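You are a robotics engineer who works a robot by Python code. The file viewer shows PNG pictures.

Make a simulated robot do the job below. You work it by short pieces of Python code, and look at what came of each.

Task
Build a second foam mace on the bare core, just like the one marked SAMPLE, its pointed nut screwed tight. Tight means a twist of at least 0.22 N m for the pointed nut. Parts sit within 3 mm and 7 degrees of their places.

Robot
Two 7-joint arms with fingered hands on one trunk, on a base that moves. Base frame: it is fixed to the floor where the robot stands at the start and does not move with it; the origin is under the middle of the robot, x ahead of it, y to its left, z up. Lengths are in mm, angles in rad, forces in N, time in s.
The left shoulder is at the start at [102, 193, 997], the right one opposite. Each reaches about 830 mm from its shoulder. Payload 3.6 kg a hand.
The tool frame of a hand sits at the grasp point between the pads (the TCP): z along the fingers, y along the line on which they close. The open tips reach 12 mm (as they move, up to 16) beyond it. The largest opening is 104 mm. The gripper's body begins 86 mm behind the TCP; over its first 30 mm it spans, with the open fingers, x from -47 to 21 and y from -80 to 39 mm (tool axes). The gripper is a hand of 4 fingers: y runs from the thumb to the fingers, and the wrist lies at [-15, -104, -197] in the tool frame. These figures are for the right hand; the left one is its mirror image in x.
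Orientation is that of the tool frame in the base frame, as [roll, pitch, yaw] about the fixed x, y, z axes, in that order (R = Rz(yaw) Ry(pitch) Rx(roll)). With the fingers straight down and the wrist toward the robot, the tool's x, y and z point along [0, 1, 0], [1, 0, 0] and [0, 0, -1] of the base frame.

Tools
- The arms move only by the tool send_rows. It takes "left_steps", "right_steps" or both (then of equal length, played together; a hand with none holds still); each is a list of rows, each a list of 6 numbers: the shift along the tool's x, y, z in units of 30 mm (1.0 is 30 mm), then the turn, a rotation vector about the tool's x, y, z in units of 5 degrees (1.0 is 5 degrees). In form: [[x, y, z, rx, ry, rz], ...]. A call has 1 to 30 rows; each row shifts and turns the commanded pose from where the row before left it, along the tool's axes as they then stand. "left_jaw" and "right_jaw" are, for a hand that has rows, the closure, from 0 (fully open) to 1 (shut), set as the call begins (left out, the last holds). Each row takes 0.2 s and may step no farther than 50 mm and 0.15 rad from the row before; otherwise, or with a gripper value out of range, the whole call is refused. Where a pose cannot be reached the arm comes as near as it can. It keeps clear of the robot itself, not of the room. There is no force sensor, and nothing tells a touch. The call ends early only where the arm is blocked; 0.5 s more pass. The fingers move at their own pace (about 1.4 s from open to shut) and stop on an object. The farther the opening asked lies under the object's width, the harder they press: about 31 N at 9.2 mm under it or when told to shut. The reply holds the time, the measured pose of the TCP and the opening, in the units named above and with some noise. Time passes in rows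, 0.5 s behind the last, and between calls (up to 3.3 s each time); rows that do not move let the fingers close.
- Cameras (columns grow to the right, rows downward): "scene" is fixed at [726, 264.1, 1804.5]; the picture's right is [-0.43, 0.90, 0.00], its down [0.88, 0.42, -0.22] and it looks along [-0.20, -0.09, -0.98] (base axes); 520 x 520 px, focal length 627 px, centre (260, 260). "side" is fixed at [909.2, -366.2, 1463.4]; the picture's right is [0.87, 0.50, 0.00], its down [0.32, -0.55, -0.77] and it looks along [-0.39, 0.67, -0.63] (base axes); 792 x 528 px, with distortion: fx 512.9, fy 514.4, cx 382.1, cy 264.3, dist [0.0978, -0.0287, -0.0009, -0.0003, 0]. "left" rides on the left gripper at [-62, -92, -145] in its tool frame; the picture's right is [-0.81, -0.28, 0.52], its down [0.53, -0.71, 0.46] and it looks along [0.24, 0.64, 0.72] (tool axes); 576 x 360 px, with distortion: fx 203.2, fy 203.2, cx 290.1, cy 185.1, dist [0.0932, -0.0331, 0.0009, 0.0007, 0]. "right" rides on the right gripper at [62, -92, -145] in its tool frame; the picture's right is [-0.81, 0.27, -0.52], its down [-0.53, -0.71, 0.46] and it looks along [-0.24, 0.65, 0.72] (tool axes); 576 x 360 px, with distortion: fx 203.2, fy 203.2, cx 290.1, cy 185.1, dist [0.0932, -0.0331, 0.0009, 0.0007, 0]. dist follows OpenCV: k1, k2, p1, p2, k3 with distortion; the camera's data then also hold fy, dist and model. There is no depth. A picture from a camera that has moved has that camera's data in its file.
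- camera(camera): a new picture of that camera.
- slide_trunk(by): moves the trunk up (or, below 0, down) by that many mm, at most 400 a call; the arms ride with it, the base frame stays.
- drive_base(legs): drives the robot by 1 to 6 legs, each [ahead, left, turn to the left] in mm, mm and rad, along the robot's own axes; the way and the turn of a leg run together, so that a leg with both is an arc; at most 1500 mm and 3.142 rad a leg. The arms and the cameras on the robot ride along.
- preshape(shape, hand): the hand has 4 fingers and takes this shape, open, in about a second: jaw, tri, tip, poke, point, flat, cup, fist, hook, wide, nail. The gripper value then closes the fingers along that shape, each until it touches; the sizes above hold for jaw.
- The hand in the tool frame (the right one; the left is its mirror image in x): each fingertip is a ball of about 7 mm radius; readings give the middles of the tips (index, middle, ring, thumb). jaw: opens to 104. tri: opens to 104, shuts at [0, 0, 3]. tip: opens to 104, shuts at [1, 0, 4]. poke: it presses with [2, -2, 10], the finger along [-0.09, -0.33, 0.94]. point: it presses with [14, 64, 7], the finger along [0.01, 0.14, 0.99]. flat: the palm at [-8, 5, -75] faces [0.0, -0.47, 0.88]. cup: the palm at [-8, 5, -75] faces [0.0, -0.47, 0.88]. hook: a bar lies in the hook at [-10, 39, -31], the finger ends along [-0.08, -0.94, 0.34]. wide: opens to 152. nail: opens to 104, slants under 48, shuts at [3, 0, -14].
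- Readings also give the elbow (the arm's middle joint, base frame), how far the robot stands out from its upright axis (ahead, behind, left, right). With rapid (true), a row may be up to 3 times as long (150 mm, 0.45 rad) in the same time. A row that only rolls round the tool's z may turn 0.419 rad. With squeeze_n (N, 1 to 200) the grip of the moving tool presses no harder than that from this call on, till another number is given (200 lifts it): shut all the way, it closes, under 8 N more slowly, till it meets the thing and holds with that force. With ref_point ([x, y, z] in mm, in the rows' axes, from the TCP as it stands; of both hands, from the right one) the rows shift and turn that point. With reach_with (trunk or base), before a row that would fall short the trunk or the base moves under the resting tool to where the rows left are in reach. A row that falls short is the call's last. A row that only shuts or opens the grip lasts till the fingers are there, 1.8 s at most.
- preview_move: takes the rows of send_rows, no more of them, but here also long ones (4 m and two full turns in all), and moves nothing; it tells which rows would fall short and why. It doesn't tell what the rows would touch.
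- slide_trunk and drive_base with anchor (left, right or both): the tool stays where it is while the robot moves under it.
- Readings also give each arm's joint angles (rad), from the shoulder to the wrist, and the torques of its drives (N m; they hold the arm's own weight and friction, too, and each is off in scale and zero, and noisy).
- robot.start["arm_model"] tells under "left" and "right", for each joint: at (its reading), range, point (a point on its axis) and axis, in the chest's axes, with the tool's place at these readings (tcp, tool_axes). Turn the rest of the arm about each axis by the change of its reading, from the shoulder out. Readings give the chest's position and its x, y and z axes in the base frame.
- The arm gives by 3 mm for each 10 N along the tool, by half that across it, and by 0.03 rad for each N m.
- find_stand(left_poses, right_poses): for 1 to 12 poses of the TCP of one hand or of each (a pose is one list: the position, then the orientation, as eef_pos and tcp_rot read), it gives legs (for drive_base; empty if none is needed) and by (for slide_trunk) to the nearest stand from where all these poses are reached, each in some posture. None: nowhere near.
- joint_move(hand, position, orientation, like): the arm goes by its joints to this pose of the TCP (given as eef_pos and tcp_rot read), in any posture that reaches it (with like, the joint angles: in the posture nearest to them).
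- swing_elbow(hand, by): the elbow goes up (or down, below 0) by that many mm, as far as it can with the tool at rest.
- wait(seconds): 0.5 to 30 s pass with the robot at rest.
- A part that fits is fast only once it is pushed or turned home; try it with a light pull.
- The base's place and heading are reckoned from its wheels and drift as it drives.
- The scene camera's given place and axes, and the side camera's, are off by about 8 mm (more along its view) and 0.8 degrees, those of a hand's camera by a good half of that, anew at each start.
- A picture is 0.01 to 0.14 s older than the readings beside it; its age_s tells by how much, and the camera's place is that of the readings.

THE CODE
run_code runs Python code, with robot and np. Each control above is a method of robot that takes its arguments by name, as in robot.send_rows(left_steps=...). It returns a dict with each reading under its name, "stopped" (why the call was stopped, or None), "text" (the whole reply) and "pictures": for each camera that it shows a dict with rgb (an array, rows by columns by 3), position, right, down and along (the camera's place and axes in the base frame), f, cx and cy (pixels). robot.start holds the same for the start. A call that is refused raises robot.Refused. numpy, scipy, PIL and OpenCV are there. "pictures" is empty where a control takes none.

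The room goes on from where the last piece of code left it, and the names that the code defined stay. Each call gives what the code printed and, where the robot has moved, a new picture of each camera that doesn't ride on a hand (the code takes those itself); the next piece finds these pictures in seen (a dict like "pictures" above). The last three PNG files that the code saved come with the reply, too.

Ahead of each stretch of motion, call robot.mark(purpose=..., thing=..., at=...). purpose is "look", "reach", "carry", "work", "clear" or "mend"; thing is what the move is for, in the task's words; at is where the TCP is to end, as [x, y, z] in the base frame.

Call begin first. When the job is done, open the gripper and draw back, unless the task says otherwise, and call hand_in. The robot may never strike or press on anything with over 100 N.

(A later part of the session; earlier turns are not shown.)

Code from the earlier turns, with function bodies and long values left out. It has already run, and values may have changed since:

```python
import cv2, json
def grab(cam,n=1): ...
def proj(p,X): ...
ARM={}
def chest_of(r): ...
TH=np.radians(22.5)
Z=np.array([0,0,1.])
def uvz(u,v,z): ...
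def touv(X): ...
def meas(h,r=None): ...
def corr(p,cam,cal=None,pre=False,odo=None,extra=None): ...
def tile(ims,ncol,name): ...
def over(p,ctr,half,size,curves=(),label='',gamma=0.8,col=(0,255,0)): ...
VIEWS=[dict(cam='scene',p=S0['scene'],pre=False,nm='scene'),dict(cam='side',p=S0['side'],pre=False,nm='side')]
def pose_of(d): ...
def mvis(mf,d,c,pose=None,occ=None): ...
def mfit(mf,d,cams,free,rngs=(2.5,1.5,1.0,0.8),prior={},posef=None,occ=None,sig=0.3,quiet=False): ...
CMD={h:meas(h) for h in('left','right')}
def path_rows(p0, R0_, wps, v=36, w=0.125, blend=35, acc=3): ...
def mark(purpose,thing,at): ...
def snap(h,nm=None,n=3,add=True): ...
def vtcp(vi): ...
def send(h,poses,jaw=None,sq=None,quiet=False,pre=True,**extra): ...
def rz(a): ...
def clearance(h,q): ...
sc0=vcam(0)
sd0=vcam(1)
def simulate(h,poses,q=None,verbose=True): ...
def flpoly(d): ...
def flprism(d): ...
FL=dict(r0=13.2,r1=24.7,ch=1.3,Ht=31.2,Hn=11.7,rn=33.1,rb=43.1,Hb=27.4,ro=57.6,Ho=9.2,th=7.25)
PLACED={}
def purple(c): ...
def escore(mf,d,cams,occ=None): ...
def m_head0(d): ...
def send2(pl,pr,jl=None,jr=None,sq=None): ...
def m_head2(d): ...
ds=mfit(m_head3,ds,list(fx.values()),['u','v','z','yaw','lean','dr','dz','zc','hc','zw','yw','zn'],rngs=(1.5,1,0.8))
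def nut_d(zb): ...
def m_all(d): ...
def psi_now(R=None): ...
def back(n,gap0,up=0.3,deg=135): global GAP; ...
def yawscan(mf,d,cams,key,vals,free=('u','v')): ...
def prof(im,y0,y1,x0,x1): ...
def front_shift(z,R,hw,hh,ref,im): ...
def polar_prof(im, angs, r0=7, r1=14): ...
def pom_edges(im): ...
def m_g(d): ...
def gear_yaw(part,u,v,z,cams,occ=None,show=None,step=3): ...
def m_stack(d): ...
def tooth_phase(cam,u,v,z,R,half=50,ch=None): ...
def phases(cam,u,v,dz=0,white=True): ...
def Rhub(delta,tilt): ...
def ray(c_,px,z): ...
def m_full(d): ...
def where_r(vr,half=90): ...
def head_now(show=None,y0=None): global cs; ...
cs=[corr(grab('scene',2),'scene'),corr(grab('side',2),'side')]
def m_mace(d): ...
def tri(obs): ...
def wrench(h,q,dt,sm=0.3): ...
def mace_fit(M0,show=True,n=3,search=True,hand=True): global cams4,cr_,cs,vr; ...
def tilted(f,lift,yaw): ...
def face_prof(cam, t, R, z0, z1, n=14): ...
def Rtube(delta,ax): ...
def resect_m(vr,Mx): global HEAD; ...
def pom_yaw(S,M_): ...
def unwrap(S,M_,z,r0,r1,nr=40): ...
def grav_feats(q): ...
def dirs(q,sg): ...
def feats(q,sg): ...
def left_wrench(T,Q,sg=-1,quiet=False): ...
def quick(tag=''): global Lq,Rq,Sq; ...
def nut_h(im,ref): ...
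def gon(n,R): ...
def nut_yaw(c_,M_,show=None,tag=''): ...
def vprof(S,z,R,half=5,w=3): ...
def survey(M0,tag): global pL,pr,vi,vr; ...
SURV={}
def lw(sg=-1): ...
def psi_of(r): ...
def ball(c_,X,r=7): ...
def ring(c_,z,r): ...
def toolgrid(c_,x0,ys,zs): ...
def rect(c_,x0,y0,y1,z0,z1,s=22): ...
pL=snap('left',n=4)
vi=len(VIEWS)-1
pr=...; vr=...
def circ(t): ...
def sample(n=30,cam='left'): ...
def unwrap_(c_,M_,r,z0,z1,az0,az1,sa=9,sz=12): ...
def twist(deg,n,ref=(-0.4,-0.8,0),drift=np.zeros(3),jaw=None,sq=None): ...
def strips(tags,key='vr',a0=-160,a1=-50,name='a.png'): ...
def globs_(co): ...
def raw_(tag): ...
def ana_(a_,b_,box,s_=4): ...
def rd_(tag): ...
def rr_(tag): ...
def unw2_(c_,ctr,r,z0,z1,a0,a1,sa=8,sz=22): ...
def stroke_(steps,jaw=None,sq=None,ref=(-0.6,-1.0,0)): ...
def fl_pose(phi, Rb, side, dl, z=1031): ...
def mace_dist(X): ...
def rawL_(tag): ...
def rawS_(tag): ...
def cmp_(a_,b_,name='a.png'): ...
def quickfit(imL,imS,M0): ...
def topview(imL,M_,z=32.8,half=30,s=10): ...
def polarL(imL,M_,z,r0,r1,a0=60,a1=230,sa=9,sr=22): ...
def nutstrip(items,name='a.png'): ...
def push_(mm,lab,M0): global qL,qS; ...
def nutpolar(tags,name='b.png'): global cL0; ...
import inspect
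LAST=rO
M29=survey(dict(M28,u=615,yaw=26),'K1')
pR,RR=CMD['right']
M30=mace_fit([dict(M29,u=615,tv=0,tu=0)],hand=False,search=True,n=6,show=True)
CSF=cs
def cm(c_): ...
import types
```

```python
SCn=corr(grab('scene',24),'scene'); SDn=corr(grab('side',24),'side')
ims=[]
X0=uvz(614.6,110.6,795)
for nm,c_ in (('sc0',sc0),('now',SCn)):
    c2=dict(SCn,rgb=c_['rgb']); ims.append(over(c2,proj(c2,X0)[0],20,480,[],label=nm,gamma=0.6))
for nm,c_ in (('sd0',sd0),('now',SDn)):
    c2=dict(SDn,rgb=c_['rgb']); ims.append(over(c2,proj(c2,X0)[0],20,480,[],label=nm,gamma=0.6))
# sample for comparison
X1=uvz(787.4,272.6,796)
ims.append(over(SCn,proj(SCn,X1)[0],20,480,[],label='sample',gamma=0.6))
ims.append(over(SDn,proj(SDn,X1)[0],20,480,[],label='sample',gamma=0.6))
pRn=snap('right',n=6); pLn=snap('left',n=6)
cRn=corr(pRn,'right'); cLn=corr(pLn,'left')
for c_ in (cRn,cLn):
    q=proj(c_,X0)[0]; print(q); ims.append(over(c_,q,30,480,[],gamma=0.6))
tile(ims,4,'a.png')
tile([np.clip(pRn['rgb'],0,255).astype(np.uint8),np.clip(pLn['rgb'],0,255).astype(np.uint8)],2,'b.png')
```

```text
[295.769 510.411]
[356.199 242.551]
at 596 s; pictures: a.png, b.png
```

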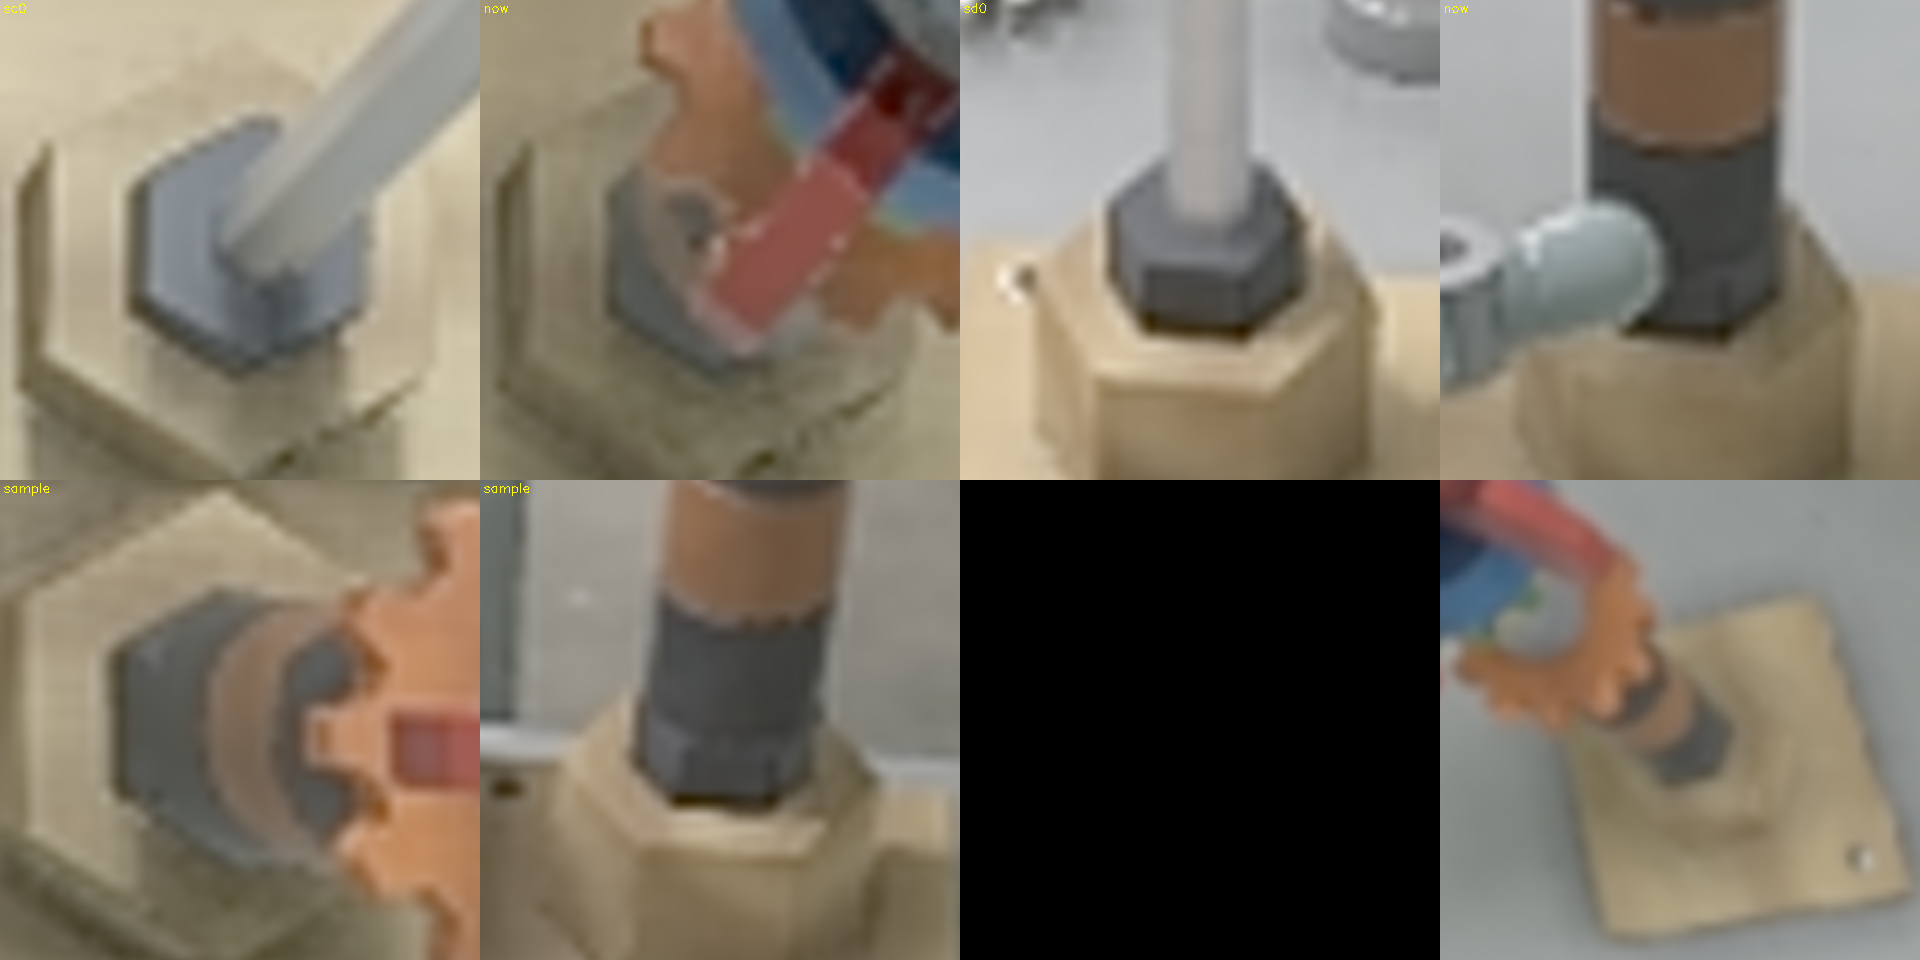

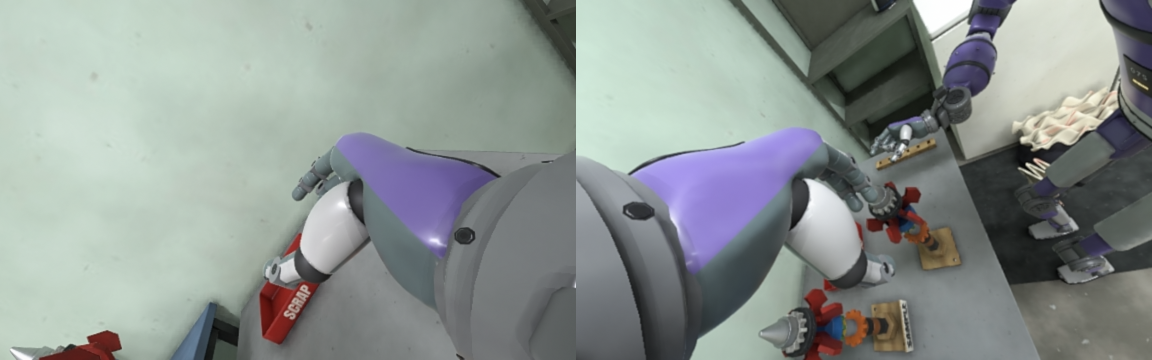

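```python
import linecache
ks=[k for k in linecache.cache if k.startswith('<') or 'piece' in k or 'cell' in k or 'code' in k]
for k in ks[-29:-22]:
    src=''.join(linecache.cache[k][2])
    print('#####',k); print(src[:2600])
print(FL); print(np.array(flpoly(FL)).round(1)); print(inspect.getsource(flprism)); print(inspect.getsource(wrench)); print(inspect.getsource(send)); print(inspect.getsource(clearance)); print(TH, PLACED)
```

```text
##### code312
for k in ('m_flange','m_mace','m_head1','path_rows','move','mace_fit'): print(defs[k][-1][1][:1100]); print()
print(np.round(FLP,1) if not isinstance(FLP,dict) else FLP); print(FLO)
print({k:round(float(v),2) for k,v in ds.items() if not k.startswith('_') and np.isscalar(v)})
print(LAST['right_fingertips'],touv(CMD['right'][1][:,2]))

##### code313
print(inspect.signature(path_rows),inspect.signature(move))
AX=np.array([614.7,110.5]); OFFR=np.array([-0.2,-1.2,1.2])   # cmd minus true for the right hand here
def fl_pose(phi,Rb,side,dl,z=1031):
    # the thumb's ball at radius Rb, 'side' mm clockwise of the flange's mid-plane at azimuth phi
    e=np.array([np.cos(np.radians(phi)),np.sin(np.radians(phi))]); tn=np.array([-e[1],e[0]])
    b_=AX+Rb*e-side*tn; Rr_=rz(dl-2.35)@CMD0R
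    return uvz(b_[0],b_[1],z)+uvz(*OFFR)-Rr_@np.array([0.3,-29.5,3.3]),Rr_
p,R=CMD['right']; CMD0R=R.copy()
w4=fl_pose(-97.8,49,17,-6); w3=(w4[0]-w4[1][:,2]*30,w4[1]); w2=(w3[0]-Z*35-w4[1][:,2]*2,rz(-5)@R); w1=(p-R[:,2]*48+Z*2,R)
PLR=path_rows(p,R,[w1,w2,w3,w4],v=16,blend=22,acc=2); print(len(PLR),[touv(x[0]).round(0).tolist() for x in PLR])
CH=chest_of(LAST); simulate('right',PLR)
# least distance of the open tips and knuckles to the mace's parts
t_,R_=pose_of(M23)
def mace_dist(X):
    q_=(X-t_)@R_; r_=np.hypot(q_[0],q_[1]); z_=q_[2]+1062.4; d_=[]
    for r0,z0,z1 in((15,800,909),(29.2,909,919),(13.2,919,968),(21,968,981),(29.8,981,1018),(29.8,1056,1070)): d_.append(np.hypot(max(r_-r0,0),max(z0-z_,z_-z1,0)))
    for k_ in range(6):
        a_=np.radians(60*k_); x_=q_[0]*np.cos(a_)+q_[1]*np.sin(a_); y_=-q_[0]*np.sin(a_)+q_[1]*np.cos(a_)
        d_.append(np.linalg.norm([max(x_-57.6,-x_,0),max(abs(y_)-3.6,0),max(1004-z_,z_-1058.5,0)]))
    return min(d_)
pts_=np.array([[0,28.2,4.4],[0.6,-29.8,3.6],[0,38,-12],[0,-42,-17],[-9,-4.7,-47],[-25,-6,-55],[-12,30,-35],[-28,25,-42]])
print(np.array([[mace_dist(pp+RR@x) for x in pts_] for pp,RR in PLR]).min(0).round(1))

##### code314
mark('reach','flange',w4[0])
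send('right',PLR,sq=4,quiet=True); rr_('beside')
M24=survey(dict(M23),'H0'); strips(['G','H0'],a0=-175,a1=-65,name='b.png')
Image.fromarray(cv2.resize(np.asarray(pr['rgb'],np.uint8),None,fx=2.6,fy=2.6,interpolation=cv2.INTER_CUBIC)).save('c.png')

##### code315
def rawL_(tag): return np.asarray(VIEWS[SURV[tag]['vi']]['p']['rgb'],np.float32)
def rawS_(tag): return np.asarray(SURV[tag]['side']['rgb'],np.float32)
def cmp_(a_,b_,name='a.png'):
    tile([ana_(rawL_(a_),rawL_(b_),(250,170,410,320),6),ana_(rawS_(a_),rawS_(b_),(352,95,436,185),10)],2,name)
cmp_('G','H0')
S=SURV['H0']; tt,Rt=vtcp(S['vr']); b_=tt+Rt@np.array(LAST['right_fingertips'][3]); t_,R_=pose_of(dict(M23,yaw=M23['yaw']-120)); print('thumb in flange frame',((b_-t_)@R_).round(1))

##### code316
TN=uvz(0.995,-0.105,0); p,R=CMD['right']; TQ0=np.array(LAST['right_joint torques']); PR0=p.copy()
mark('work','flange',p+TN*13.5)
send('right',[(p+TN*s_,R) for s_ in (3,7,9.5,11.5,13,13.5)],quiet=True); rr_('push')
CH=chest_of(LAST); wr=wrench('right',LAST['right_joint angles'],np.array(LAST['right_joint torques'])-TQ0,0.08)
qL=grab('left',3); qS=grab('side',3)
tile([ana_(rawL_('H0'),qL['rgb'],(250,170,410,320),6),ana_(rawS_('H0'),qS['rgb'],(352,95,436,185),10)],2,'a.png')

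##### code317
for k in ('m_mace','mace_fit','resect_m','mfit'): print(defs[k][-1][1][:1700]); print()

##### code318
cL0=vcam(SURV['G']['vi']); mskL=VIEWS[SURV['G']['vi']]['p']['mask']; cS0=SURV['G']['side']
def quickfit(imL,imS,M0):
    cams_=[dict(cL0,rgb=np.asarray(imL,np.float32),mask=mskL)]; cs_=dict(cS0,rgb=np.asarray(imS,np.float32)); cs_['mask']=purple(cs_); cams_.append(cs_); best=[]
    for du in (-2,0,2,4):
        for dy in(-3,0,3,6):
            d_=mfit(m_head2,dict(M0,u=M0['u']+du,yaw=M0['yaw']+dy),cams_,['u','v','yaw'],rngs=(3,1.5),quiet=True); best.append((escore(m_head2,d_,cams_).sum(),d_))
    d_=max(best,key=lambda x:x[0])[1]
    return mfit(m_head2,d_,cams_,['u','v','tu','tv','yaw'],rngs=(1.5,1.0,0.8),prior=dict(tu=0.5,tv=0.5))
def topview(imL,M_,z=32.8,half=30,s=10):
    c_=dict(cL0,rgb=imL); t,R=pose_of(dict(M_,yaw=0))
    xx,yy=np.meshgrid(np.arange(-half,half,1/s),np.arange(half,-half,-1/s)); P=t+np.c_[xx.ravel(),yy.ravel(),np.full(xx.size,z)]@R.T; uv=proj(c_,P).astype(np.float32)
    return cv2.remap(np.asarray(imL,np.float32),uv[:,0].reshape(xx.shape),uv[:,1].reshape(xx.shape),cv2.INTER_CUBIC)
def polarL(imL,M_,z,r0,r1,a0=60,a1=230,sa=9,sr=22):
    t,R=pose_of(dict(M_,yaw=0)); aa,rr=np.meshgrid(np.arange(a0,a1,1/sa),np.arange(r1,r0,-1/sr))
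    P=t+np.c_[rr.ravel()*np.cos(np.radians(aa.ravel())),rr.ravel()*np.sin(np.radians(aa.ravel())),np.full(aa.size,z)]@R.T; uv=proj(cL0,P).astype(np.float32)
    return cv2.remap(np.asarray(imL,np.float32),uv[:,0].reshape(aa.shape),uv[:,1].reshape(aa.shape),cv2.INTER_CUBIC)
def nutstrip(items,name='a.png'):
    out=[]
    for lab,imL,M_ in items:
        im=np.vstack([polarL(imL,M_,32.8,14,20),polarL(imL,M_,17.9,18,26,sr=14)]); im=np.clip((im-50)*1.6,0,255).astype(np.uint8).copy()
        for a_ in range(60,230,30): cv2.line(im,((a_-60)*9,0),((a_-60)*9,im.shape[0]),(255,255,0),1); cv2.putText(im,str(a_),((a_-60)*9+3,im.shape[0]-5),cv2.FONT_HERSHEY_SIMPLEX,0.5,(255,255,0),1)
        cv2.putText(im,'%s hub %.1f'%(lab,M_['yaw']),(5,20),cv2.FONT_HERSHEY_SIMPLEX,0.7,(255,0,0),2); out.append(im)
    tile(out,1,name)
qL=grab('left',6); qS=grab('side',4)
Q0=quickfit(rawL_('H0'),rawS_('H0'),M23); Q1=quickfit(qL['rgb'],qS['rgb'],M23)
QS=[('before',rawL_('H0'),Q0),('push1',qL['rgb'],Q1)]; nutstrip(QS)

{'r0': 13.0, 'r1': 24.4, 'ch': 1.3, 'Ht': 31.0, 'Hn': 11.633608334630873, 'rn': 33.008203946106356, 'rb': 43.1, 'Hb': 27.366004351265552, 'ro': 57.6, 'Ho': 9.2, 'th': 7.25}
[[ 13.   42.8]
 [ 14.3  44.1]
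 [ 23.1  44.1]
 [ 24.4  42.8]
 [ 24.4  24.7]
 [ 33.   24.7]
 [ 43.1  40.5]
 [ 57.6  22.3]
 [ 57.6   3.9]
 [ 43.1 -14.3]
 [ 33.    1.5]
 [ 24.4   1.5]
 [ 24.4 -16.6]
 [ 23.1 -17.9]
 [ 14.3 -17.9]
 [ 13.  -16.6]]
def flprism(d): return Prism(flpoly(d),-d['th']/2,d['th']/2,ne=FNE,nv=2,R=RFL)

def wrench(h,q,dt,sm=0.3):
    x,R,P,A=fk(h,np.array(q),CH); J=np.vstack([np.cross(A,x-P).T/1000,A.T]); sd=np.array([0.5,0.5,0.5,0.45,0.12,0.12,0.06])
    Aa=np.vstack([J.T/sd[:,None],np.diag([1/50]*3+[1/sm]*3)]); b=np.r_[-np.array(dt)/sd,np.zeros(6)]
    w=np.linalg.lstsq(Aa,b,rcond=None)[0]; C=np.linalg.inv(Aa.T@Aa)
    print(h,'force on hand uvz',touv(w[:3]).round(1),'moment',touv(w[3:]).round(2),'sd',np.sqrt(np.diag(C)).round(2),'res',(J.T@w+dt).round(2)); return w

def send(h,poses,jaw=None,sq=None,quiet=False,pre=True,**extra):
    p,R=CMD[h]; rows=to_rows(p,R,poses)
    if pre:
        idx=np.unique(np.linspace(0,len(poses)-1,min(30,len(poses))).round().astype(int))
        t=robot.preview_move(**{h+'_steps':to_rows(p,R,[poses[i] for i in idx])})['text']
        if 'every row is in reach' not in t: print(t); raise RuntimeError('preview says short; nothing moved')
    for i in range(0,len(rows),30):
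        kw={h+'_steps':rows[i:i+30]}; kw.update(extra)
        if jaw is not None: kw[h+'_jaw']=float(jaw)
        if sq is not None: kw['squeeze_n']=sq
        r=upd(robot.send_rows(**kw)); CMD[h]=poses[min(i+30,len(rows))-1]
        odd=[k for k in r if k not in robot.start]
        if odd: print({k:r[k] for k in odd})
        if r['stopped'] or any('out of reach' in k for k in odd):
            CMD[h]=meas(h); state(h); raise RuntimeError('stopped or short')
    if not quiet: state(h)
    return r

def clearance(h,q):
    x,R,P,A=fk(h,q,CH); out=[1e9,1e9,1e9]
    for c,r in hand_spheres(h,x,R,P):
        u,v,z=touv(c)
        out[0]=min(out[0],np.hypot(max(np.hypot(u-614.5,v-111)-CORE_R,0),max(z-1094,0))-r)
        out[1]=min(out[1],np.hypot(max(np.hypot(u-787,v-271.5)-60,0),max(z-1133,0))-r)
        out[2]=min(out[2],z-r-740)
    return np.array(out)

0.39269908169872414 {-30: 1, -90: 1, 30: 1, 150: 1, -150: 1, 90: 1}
at 596 s; pictures: none, as the robot has not moved
```

```python
import matplotlib
matplotlib.use('Agg')
import matplotlib.pyplot as plt
```

```text
Traceback (most recent call last):
  File "code342", line 1, in <module>
    import matplotlib
ModuleNotFoundError: No module named 'matplotlib'
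at 596 s; pictures: none, as the robot has not moved
```

```python
SURV['now']=dict(M=M30,side=SDn,scene=SCn)
tags=['lead','rest','C3','D','E','F2','G0','G','H0','I1','J','K0','K1','now']
ims=[]
for tag in tags:
    S=SURV[tag]; M=S['M']; t,R=pose_of(M)
    def ctr_at(dz): return touv(t+R[:,2]*dz)
    a=ctr_at(-149); b=ctr_at(-76); c=ctr_at(12.6); dz=M['z']-1062.4
    print(tag,'hub %.1f'%M['yaw'],'orange %.1f (%.2f)'%tooth_phase(S['side'],a[0]-0.3,a[1]+0.4,913.5+dz,29.1),'green %.1f (%.2f)'%tooth_phase(S['side'],b[0]-0.3,b[1]+0.4,986.5+dz,29.3,ch=1),'white %.1f (%.2f)'%tooth_phase(S['side'],c[0]-0.3,c[1]+0.4,1075+dz,23.6))
    c_=S['side']; g=np.asarray(c_['rgb'],np.float32).mean(2); g=np.clip((g-10)/70,0,1)*255
    ims.append(over(dict(rgb=g[...,None].repeat(3,2)),proj(c_,uvz(614.6,110.6,797))[0],16,384,[],label='%s %.1f'%(tag,M['yaw']),gamma=0.9))
g=np.asarray(sd0['rgb'],np.float32).mean(2); g=np.clip((g-10)/70,0,1)*255
ims.append(over(dict(rgb=g[...,None].repeat(3,2)),proj(c_,uvz(614.6,110.6,797))[0],16,384,[],label='start',gamma=0.9))
tile(ims,5,'a.png')
```

```text
lead hub 34.4 orange -3.5 (0.04) green -11.8 (0.20) white 4.7 (0.21)
rest hub 23.2 orange -7.2 (0.04) green 8.5 (0.23) white -4.4 (0.31)
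C3 hub 19.7 orange -8.9 (0.04) green 7.6 (0.18) white 14.2 (0.12)
D hub 17.4 orange -8.0 (0.04) green 2.4 (0.31) white 14.9 (0.05)
E hub 19.4 orange -7.8 (0.05) green 5.7 (0.21) white -13.9 (0.20)
F2 hub 24.3 orange 7.1 (0.00) green 8.8 (0.20) white -9.6 (0.24)
G0 hub 24.6 orange 3.9 (0.00) green 9.1 (0.14) white -7.4 (0.27)
G hub 22.2 orange 5.7 (0.00) green 7.0 (0.17) white 13.8 (0.14)
H0 hub 21.3 orange -2.3 (0.01) green 1.3 (0.03) white -14.4 (0.08)
I1 hub 22.3 orange -7.5 (0.03) green 3.6 (0.15) white 13.6 (0.32)
J hub 25.1 orange -1.7 (0.04) green 9.1 (0.19) white -12.6 (0.18)
K0 hub 24.7 orange 2.9 (0.05) green 12.5 (0.18) white -11.5 (0.34)
K1 hub 25.1 orange -0.3 (0.04) green 8.0 (0.18) white -14.5 (0.30)
now hub 22.4 orange -10.6 (0.18) green 8.2 (0.22) white 12.1 (0.19)
at 596 s; pictures: a.png
```

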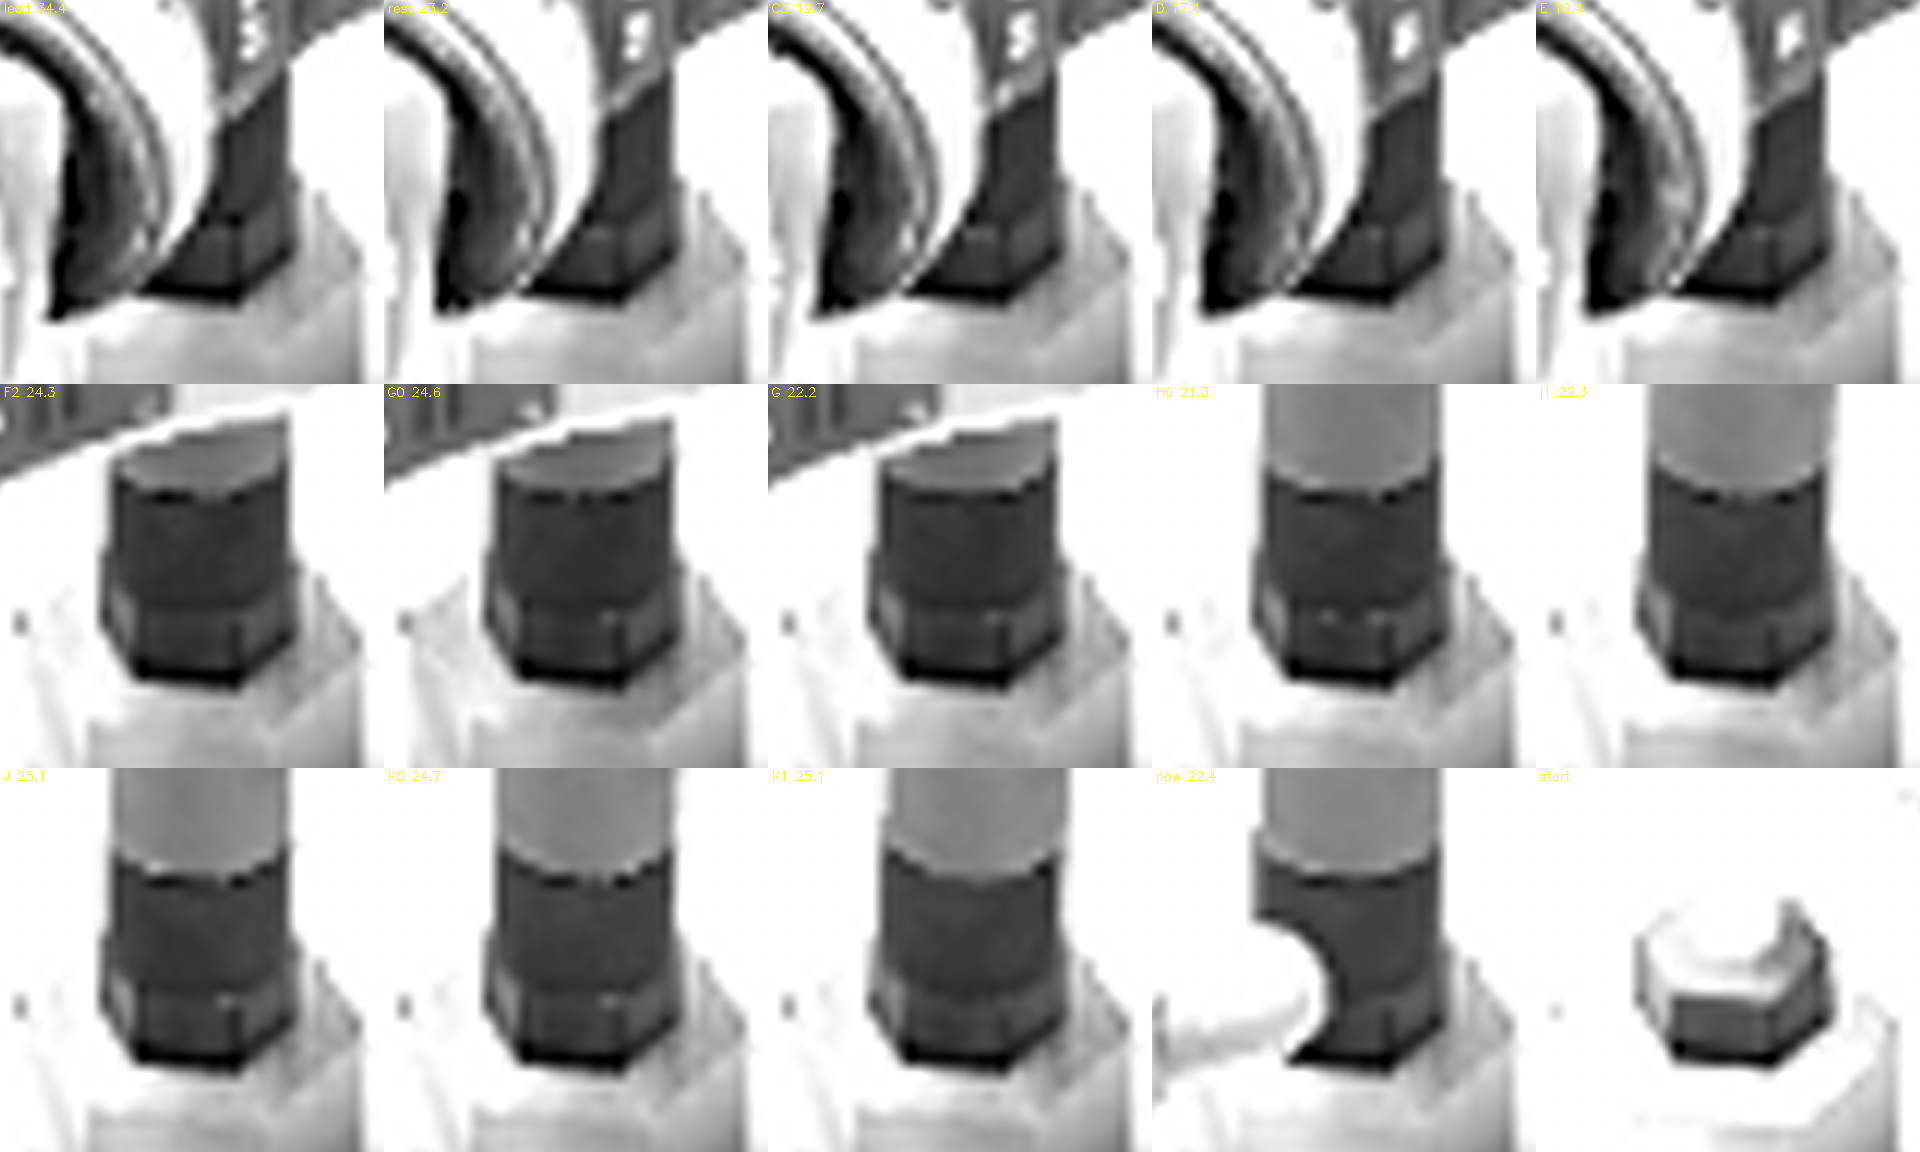

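```python
CH=chest_of(LAST)
AXY=np.array([614.5,110.8]); YW=22.6
def et(phi): 
    e=uvz(np.cos(np.radians(phi)),np.sin(np.radians(phi)),0); return e,np.cross(Z,e)
eL,tL=et(YW+60); eR,tR=et(YW-120)
def Rdown(psi):
    y=uvz(np.cos(np.radians(psi)),np.sin(np.radians(psi)),0); z=-Z; return np.c_[np.cross(y,z),y,z]
print(psi_now(),np.abs(Rdown(psi_now())-CMD['left'][1]).max())
print(ARM['left']['rng'].T, ARM['right']['rng'].T)
JL=0.74; IDX=np.array([-8.0,20.0,3.8])
OFFL=uvz(2.7,0.9,-0.5); OFFR_=uvz(1.1,-1.0,1.0)
A0=uvz(AXY[0],AXY[1],0)
def left_pose(side,psi,r=48,z=1033):
    R=Rdown(psi); b=A0+eL*r-tL*side+Z*z; return b-R@IDX+OFFL,R
def right_pose(side,r=48,z=1032):
    b=A0+eR*r-tR*side+Z*z; return b-RR@np.array([-0.3,-31.2,3.0])+OFFR_,RR
pl0,Rl0=CMD['left']; pr0,Rr0=CMD['right']
for psi in (-7.4,-15,-25):
    g=left_pose(16.6,psi)
    PL=path_rows(pl0,Rl0,[(g[0]+Z*75+eL*10,g[1]),g],v=20,blend=30,acc=3); q=simulate('left',PL); print(psi,len(PL),touv(g[0]).round(1))
    simulate('left',[(g[0]+tL*s,g[1]) for s in (5,10,15,20,25)],q)
g=right_pose(15.6)
PR=path_rows(pr0,Rr0,[(g[0]-RR[:,2]*45,rz(-3)@RR),g],v=18,blend=18,acc=3); q=simulate('right',PR); print(len(PR),touv(g[0]).round(1))
simulate('right',[(g[0]+tR*s,g[1]) for s in (5,10,15,20,25)],q)
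```

```text
-77.00000000000001 1.1102230246251565e-16
[[-1.152 -0.401 -2.566  0.035 -2.862 -2.007 -3.002]
 [ 2.967  2.566  2.566  2.513  2.862  2.007  3.002]] [[-1.152 -0.401 -2.566  0.035 -2.862 -2.007 -3.002]
 [ 2.967  2.566  2.566  2.513  2.862  2.007  3.002]]
end q [ 2.37  0.93 -1.78  2.39  1.13 -1.28  1.34] elbow [ 427.  469. 1257.] min margin 0.12 err 0.0 torso 284 clear [ -6.  75. 263.]
-7.4 16 [ 621.   167.7 1036.3]
end q [ 2.38  0.97 -1.78  2.48  1.13 -1.31  1.39] elbow [ 417.  477. 1256.] min margin 0.03 err 0.0 torso 269 clear [ -6.  84. 263.]
end q [ 2.34  0.99 -1.76  2.37  1.16 -1.19  1.16] elbow [ 416.  479. 1249.] min margin 0.14 err 0.0 torso 298 clear [ -3.  73. 263.]
-15 15 [ 622.6  170.1 1036.3]
end q [ 2.36  1.03 -1.76  2.46  1.16 -1.22  1.19] elbow [ 404.  487. 1248.] min margin 0.05 err 0.0 torso 283 clear [ -4.  81. 263.]
end q [ 2.31  1.04 -1.74  2.33  1.25 -1.08  0.89] elbow [ 405.  488. 1240.] min margin 0.19 err 0.0 torso 318 clear [ -1.  69. 263.]
-25 14 [ 625.1  172.9 1036.3]
end q [ 2.33  1.09 -1.73  2.42  1.24 -1.11  0.93] elbow [ 390.  496. 1238.] min margin 0.09 err 0.0 torso 303 clear [ -3.  78. 263.]
end q [ 0.85  0.95 -0.99  2.36  2.59  0.44 -0.22] elbow [ 389. -394. 1013.] min margin 0.10 err 0.0 torso 345 clear [ -9. 175. 137.]
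13 [ 624.7   58.  1033.5]
end q [ 0.91  0.94 -0.98  2.28  2.63  0.39 -0.21] elbow [ 400. -391. 1016.] min margin 0.17 err 0.0 torso 367 clear [ -7. 164. 202.]
at 596 s; pictures: none, as the robot has not moved
```

```python
t_,R_=pose_of(dict(M30,yaw=YW))
def mace_dist2(X):
    q_=(X-t_)@R_; r_=np.hypot(q_[0],q_[1]); z_=q_[2]+1062.4
    d_=[mace_dist(X)]+[np.hypot(max(r_-r0,0),max(z0-z_,z_-z1,0)) for r0,z0,z1 in((24,1070,1081),(18,1081,1100),(13,1100,1115),(8,1115,1134))]
    return min(d_)
gL=left_pose(16.6,-20); gR=right_pose(15.6)
PL=path_rows(pl0,Rl0,[(gL[0]+Z*70+eL*10,gL[1]),gL],v=20,blend=30,acc=3)
PR=path_rows(pr0,Rr0,[(gR[0]-RR[:,2]*45,rz(-3)@RR),gR],v=17,blend=18,acc=3)
ptsL=np.array([[-8,20,3.8],[8.6,20,4.2],[0,-21,3],[-12,38,-20],[-14,45,-50],[0,-38,-20],[-5,-55,-55],[-24,39,-86],[-24,-80,-86],[-24,0,-75],[25.8,-6.8,-56],[-62,-92,-145]])
print(len(PL),len(PR))
print('L',np.array([[mace_dist2(p+R@x) for x in ptsL] for p,R in PL]).min(0).round(1))
ptsR=np.array([[0.6,31.6,4.1],[-0.3,-31.2,3.0],[0,40,-12],[0,-43,-17],[-9,-4.7,-47],[-25,-6,-55],[-12,30,-35],[-28,25,-42]])
dR=np.array([[mace_dist2(p+R@x) for x in ptsR] for p,R in PR]); print('R',dR.min(0).round(1))
print([touv(x[0]).round(0).tolist() for x in PL]); print([touv(x[0]).round(0).tolist() for x in PR])
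```

```text
14 14
L [ 15.6  20.8  17.7  14.4  28.5  34.3  49.2  33.   75.6  23.   45.3 106.8]
R [14.2 10.6 31.4 24.8 41.7 49.4 52.2 52.7]
[[577.0, 214.0, 1201.0], [581.0, 211.0, 1193.0], [587.0, 207.0, 1181.0], [593.0, 203.0, 1169.0], [599.0, 199.0, 1157.0], [605.0, 195.0, 1146.0], [611.0, 191.0, 1134.0], [617.0, 187.0, 1122.0], [622.0, 183.0, 1108.0], [624.0, 180.0, 1092.0], [624.0, 177.0, 1074.0], [624.0, 174.0, 1055.0], [624.0, 172.0, 1043.0], [624.0, 172.0, 1036.0]]
[[649.0, -106.0, 953.0], [647.0, -97.0, 959.0], [644.0, -83.0, 968.0], [640.0, -70.0, 977.0], [637.0, -57.0, 986.0], [634.0, -43.0, 995.0], [631.0, -30.0, 1004.0], [627.0, -17.0, 1013.0], [624.0, -4.0, 1022.0], [622.0, 10.0, 1030.0], [621.0, 25.0, 1033.0], [623.0, 42.0, 1034.0], [624.0, 53.0, 1034.0], [625.0, 58.0, 1034.0]]
at 596 s; pictures: none, as the robot has not moved
```

```python
mark('mend','flanges of the head',gL[0])
send2(PL,PR,0.74,0.55,13)
def look2(tag,M0,show=True):
    global vr,vi,pr,pL,cs
    cs=[corr(grab('scene',4),'scene'),corr(grab('side',4),'side')]; cc=[cm(c_) for c_ in cs]; best=[]
    for du,dv in((0,0),(3,0),(-3,0)):
        for dy in(-2,1,4):
            d=mfit(m_head2,dict(M0,u=M0['u']+du,yaw=M0['yaw']+dy),cc,['u','v','z','yaw'],rngs=(3,2,1.2),quiet=True,prior=dict(z=1.0)); best.append((escore(m_head2,d,cc).sum(),d))
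    Mx=max(best,key=lambda x:x[0])[1]; Mx=mfit(m_mace,Mx,cc,['u','v','z','tu','tv','yaw'],rngs=(2,1.3,0.9)); Mx['gap']=0.3
    for nm,c_ in zip(('scene','side'),cc):
        d=mfit(m_head2,Mx,[c_],['u','v','z','yaw'],rngs=(2.5,1.5,1.0),quiet=True,prior=dict(u=1.0,v=1.0,z=0.3)); print(nm,'yaw %.2f'%d['yaw'],end='; ')
    t,R=pose_of(Mx); c=touv(t+R[:,2]*12.6); b=touv(t-R[:,2]*76); a=touv(t-R[:,2]*149); dz=Mx['z']-1062.4
    print('orange %.1f (%.2f)'%tooth_phase(cs[1],a[0]-0.3,a[1]+0.4,913.5+dz,29.1),'green %.1f (%.2f)'%tooth_phase(cs[1],b[0]-0.3,b[1]+0.4,986.5+dz,29.3,ch=1),'white %.1f (%.2f)'%tooth_phase(cs[1],c[0]-0.3,c[1]+0.4,1075+dz,23.6))
    pr=snap('right',n=4); vr=len(VIEWS)-1; imR=resect_m(vr,Mx); pL=snap('left',n=6); vi=len(VIEWS)-1; imL=resect_m(vi,Mx)
    for h,v_,k,ph in(('right',vr,3,-120),('left',vi,0,60)):
        tt,Rt=vtcp(v_); t2,R2=pose_of(dict(Mx,yaw=Mx['yaw']+ph)); pm,Rm=meas(h); tip=np.array(LAST[h+'_fingertips'][k])
        print(h,'tip in flange frame: camera',((tt+Rt@tip-t2)@R2).round(1),'reading',((pm+Rm@tip-t2)@R2).round(1))
    SURV[tag]=dict(M=Mx,side=cs[1],scene=cs[0],vr=vr,vi=vi,r=LAST)
    if show:
        ims=[cv2.resize(imR,(640,640)),cv2.resize(imL,(640,640))]
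        x=mvis(m_head2,Mx,cc[0]); ims.append(over(cc[0],proj(cc[0],uvz(614,112,1035))[0],60,640,[x[2][x[4]]],gamma=0.7)); tile(ims,3,'a.png')
    return Mx
M31=look2('P0',M30)
TQL=np.array(LAST['left_joint torques']); TQ0=np.array(LAST['right_joint torques']); print(TQL,TQ0)
```

```text
every row is in reach
left fingertips at the last pose, as now bent (base frame): [[540.0, 389.0, 1032.0], [539.0, 407.0, 1032.0], [501.0, 421.0, 1091.0], [477.0, 395.0, 1033.0]]
right fingertips at the last pose, as now bent (base frame): [[589.0, 308.0, 1033.0], [564.0, 247.0, 1024.0], [563.0, 239
None
left t=599.2 uvz [ 620.9  171.1 1035.2] err [-2.8 -0.4 -1.1] [-0.32  0.46  0.38] open 27.3 tips [-8.5, 20.5, 3.6] [0.3, -20.8, 3.1] 
   q [ 2.34  1.02 -1.75  2.36  1.21 -1.14  1.03] elbow [ 406.  484. 1243.] chest z 1198.2
right t=599.2 uvz [ 624.    59.2 1032. ] err [-0.7  1.3 -1.5] [ 0.32  0.04 -0.1 ] open 46.7 tips [-0.1, 30.1, 3.5] [0.4, -31.1, 3.2] 
   q [ 0.85  0.94 -0.99  2.36  2.59  0.44 -0.22] elbow [ 387. -392. 1008.] chest z 1198.2
u=614.61(0.03) v=110.58(0.04) z=1062.75(0.06) tu=0.11(0.04) tv=0.03(0.03) yaw=22.43(0.04) n [682, 691] cost 0.88
scene yaw 22.47; side yaw 22.87; orange 9.4 (0.00) green 13.3 (0.05) white 11.8 (0.19)
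resect [ 0.89 -0.37 -0.4  -0.51 -0.03 -0.03] score 278 of 522
true tcp [ 622.82   58.26 1032.93] cmd [ 624.66   57.96 1033.53] meas [ 623.96   59.23 1032.  ] dR true-cmd [0.34 0.05 0.1 ]
resect [ 1.12  0.33 -1.68 -0.93  0.9  -0.6 ] score 289 of 524
true tcp [ 620.58  169.88 1034.87] cmd [ 623.79  171.52 1036.3 ] meas [ 620.94  171.1  1035.2 ] dR true-cmd [-0.48  0.39  0.33]
right tip in flange frame: camera [ 48.5 -16.1 -29.5] reading [ 47.3 -15.1 -30.4]
left tip in flange frame: camera [ 46.9 -16.4 -31.5] reading [ 48.2 -16.6 -31.3]
[ 9.39 -1.43  6.14  0.51 -0.68  0.48  0.  ] [ 5.56  3.77  4.37  5.25 -0.36 -0.3  -0.16]
at 599 s; pictures: scene, side, a.png
```

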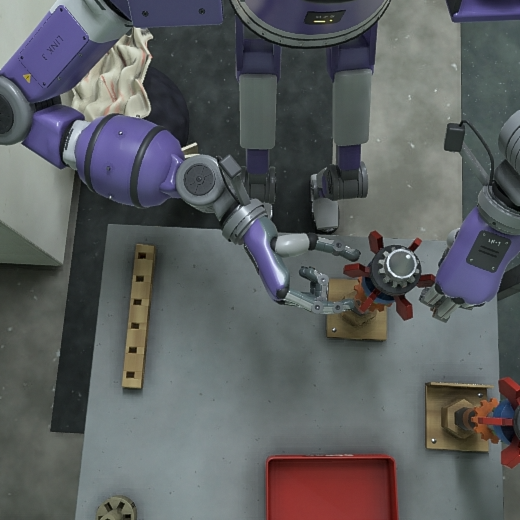

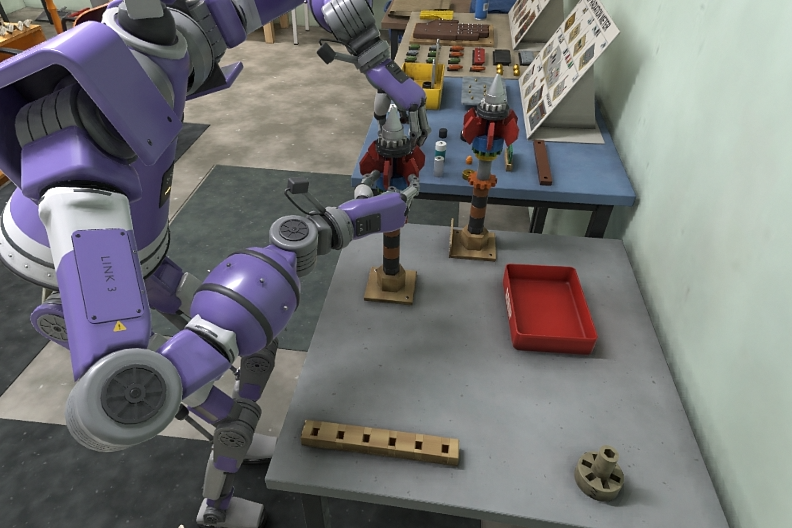

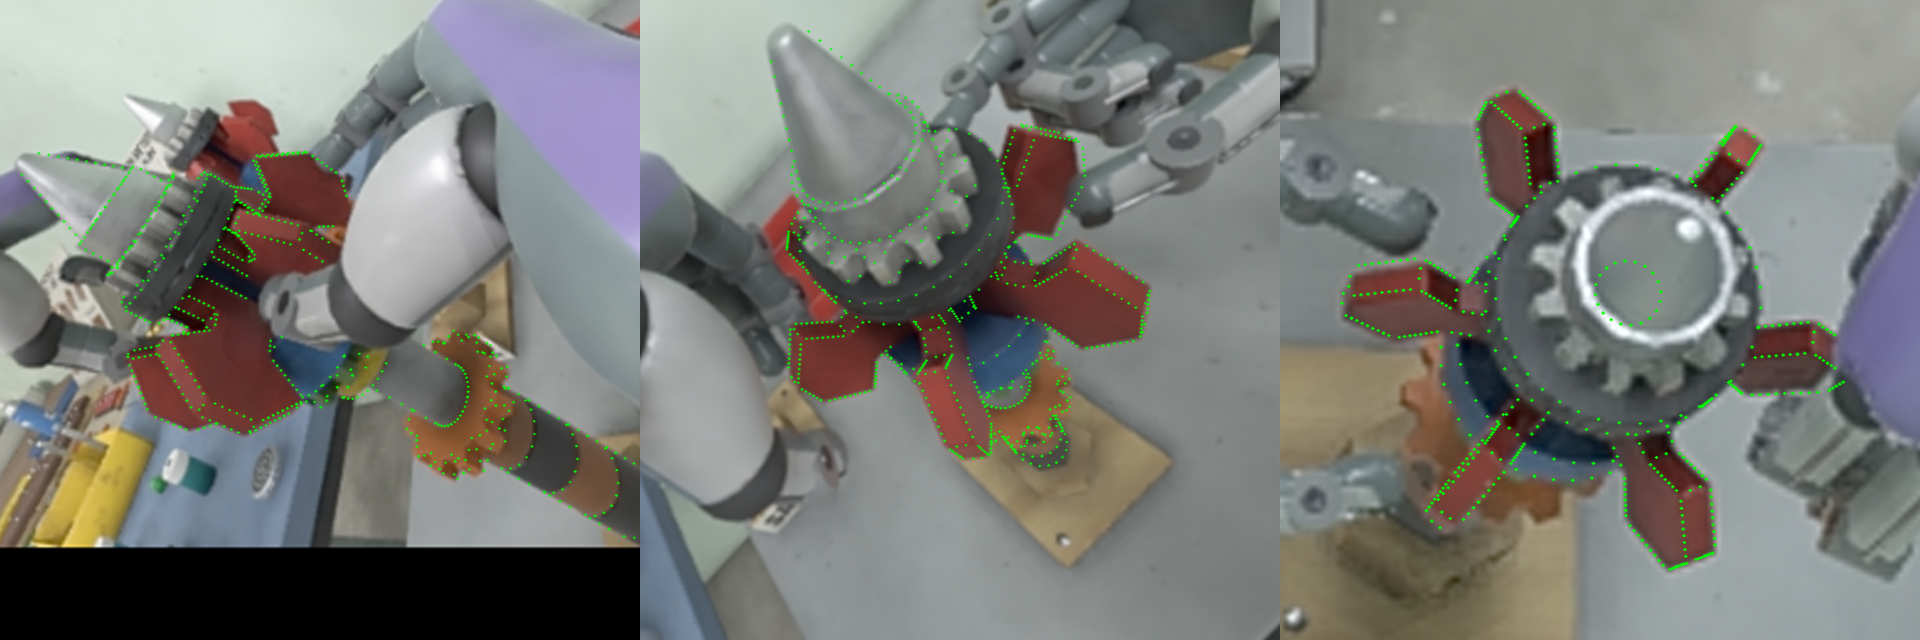

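```python
BASE_L=grab('left',24); BASE_R=grab('right',16)
def couple(mmL,mmR,fr=(0.3,0.62,0.87,1.0)):
    pl,Rl=CMD['left']; p2,R2=CMD['right']
    mark('mend','flanges of the head',pl+tL*mmL)
    send2([(pl+tL*mmL*f_,Rl) for f_ in fr],[(p2+tR*mmR*f_,R2) for f_ in fr])
    forces()
def forces():
    global CH
    CH=chest_of(LAST)
    wl=wrench('left',LAST['left_joint angles'],np.array(LAST['left_joint torques'])-TQL,0.08); wr=wrench('right',LAST['right_joint angles'],np.array(LAST['right_joint torques'])-TQ0,0.08)
    print('push L %.1f R %.1f'%(-wl[:3]@tL,-wr[:3]@tR),LAST['left_fingertips'],LAST['right_fingertips'])
couple(11.8,11.5)
M32=look2('P1',M31)
```

```text
every row is in reach
left fingertips at the last pose, as now bent (base frame): [[519.0, 385.0, 1032.0], [518.0, 403.0, 1032.0], [489.0, 418.0, 1092.0], [476.0, 392.0, 1033.0]]
right fingertips at the last pose, as now bent (base frame): [[593.0, 309.0, 1033.0], [575.0, 250.0, 1024.0], [574.0, 242
None
left t=600.5 uvz [ 610.7  173.1 1035.9] err [-1.4  0.  -0.4] [-0.42  0.37  0.38] open 27.4 tips [-9.1, 21.9, 4.6] [0.3, -20.8, 3.1] 
   q [ 2.37  1.04 -1.77  2.4   1.22 -1.14  1.05] elbow [ 401.  486. 1246.] chest z 1197.8
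right t=600.5 uvz [ 635.7   56.8 1032.5] err [-0.3  0.4 -1. ] [ 0.32  0.04 -0.1 ] open 47.4 tips [-0.1, 30.1, 3.5] [-0.5, -33.2, 2.6] 
   q [ 0.88  0.94 -0.98  2.33  2.61  0.42 -0.21] elbow [ 395. -392. 1011.] chest z 1197.8
left force on hand uvz [ 2.3 -0.4  0.4] moment [-0.01 -0.01  0.01] sd [1.05 0.57 1.3  0.07 0.08 0.06] res [ 0.11 -0.39  0.04 -0.25  0.03 -0.02 -0.01]
right force on hand uvz [-2.7 -2.  -0. ] moment [0.01 0.   0.01] sd [0.69 2.33 0.72 0.08 0.05 0.08] res [ 0.27  0.02 -0.42  0.32  0.01  0.06 -0.01]
push L 2.4 R 2.4 [[-9.1, 21.9, 4.6], [8.8, 20.5, 4.2], [25.0, -7.4, -56.0], [0.3, -20.8, 3.1]] [[-0.1, 30.1, 3.5], [-9.0, -4.7, -46.9], [-25.2, -6.1, -55.0], [-0.5, -33.2, 2.6]]
u=614.52(0.03) v=110.68(0.04) z=1062.50(0.06) tu=-0.01(0.03) tv=-0.10(0.03) yaw=24.35(0.04) n [671, 681] cost 0.88
scene yaw 24.47; side yaw 25.33; orange 0.5 (0.04) green 4.4 (0.14) white -14.7 (0.19)
resect [ 0.14  1.06 -0.18 -0.63  0.26 -0.4 ] score 286 of 552
true tcp [ 633.66   56.11 1033.17] cmd [ 636.06   56.47 1033.53] meas [ 635.74   56.84 1032.5 ] dR true-cmd [ 0.18 -0.03  0.04]
resect [ 1.63  1.25 -0.66 -0.09  1.39  0.72] score 286 of 507
true tcp [ 610.25  171.53 1036.52] cmd [ 612.08  173.04 1036.3 ] meas [ 610.72  173.06 1035.9 ] dR true-cmd [-0.44  0.25  0.33]
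right tip in flange frame: camera [ 49.6  -8.8 -30.1] reading [ 48.6  -6.8 -30.7]
left tip in flange frame: camera [ 46.   -8.7 -30.6] reading [ 47.5  -9.  -31.2]
at 600 s; pictures: scene, side, a.png
```

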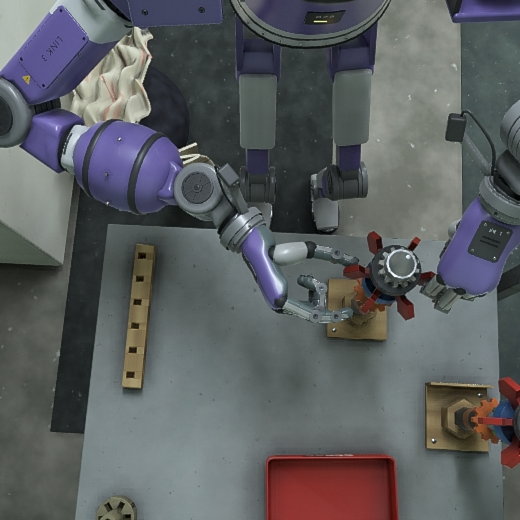

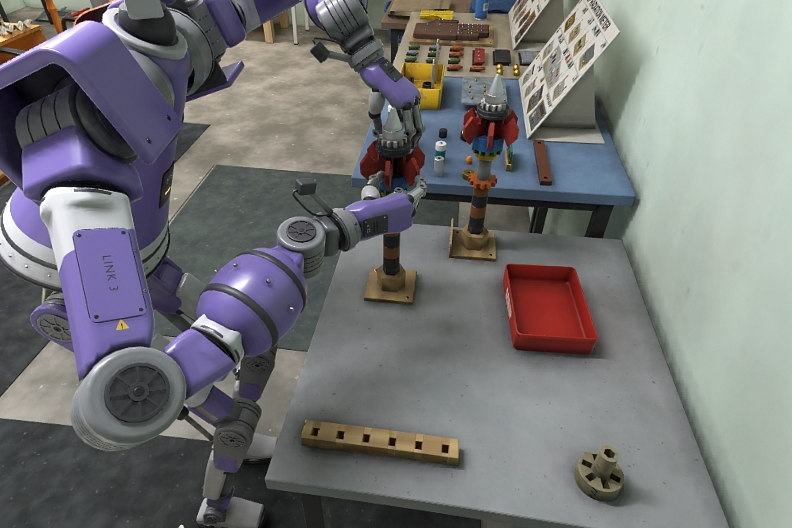

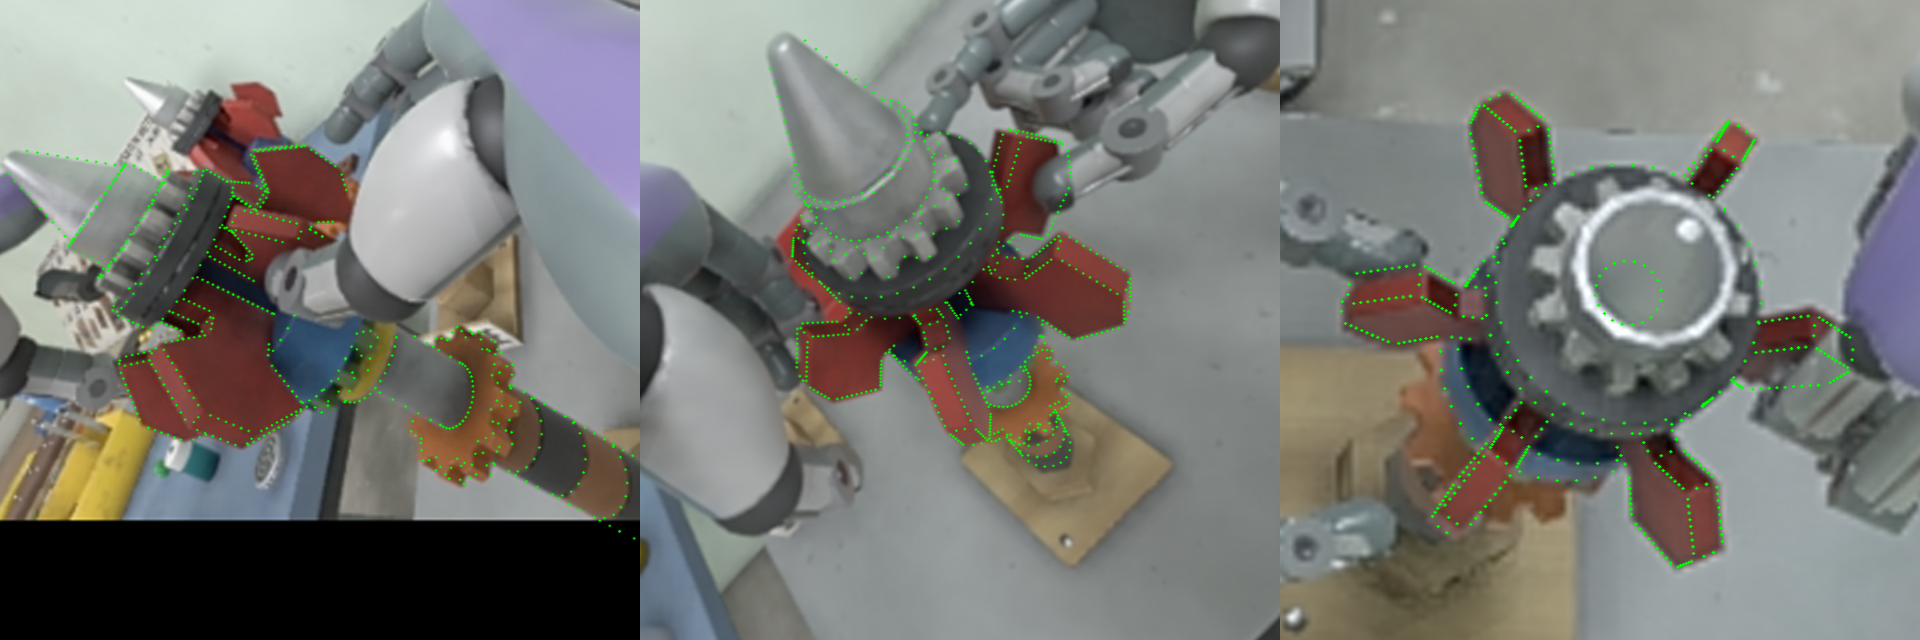

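```python
P1sc=corr(grab('scene',24),'scene'); P1sd=corr(grab('side',24),'side'); P1L=grab('left',24); P1R=grab('right',16)
a0=SURV['P0']; 
x,y=proj(P1sc,uvz(614.6,110.6,900))[0]; x,y=int(x),int(y)
im1=ana_(np.asarray(SCn['rgb'],np.float32),np.asarray(P1sc['rgb'],np.float32),(x-30,y-60,x+60,y+30),10)
x,y=proj(P1sd,uvz(614.6,110.6,797))[0]; x,y=int(x),int(y)
im2=ana_(np.asarray(a0['side']['rgb'],np.float32)*2.2,np.asarray(P1sd['rgb'],np.float32)*2.2,(x-15,y-15,x+15,y+15),30)
tile([im1,im2],2,'a.png')
nutpolar(['P0','P1'])
```

```text
at 600 s; pictures: a.png, b.png
```

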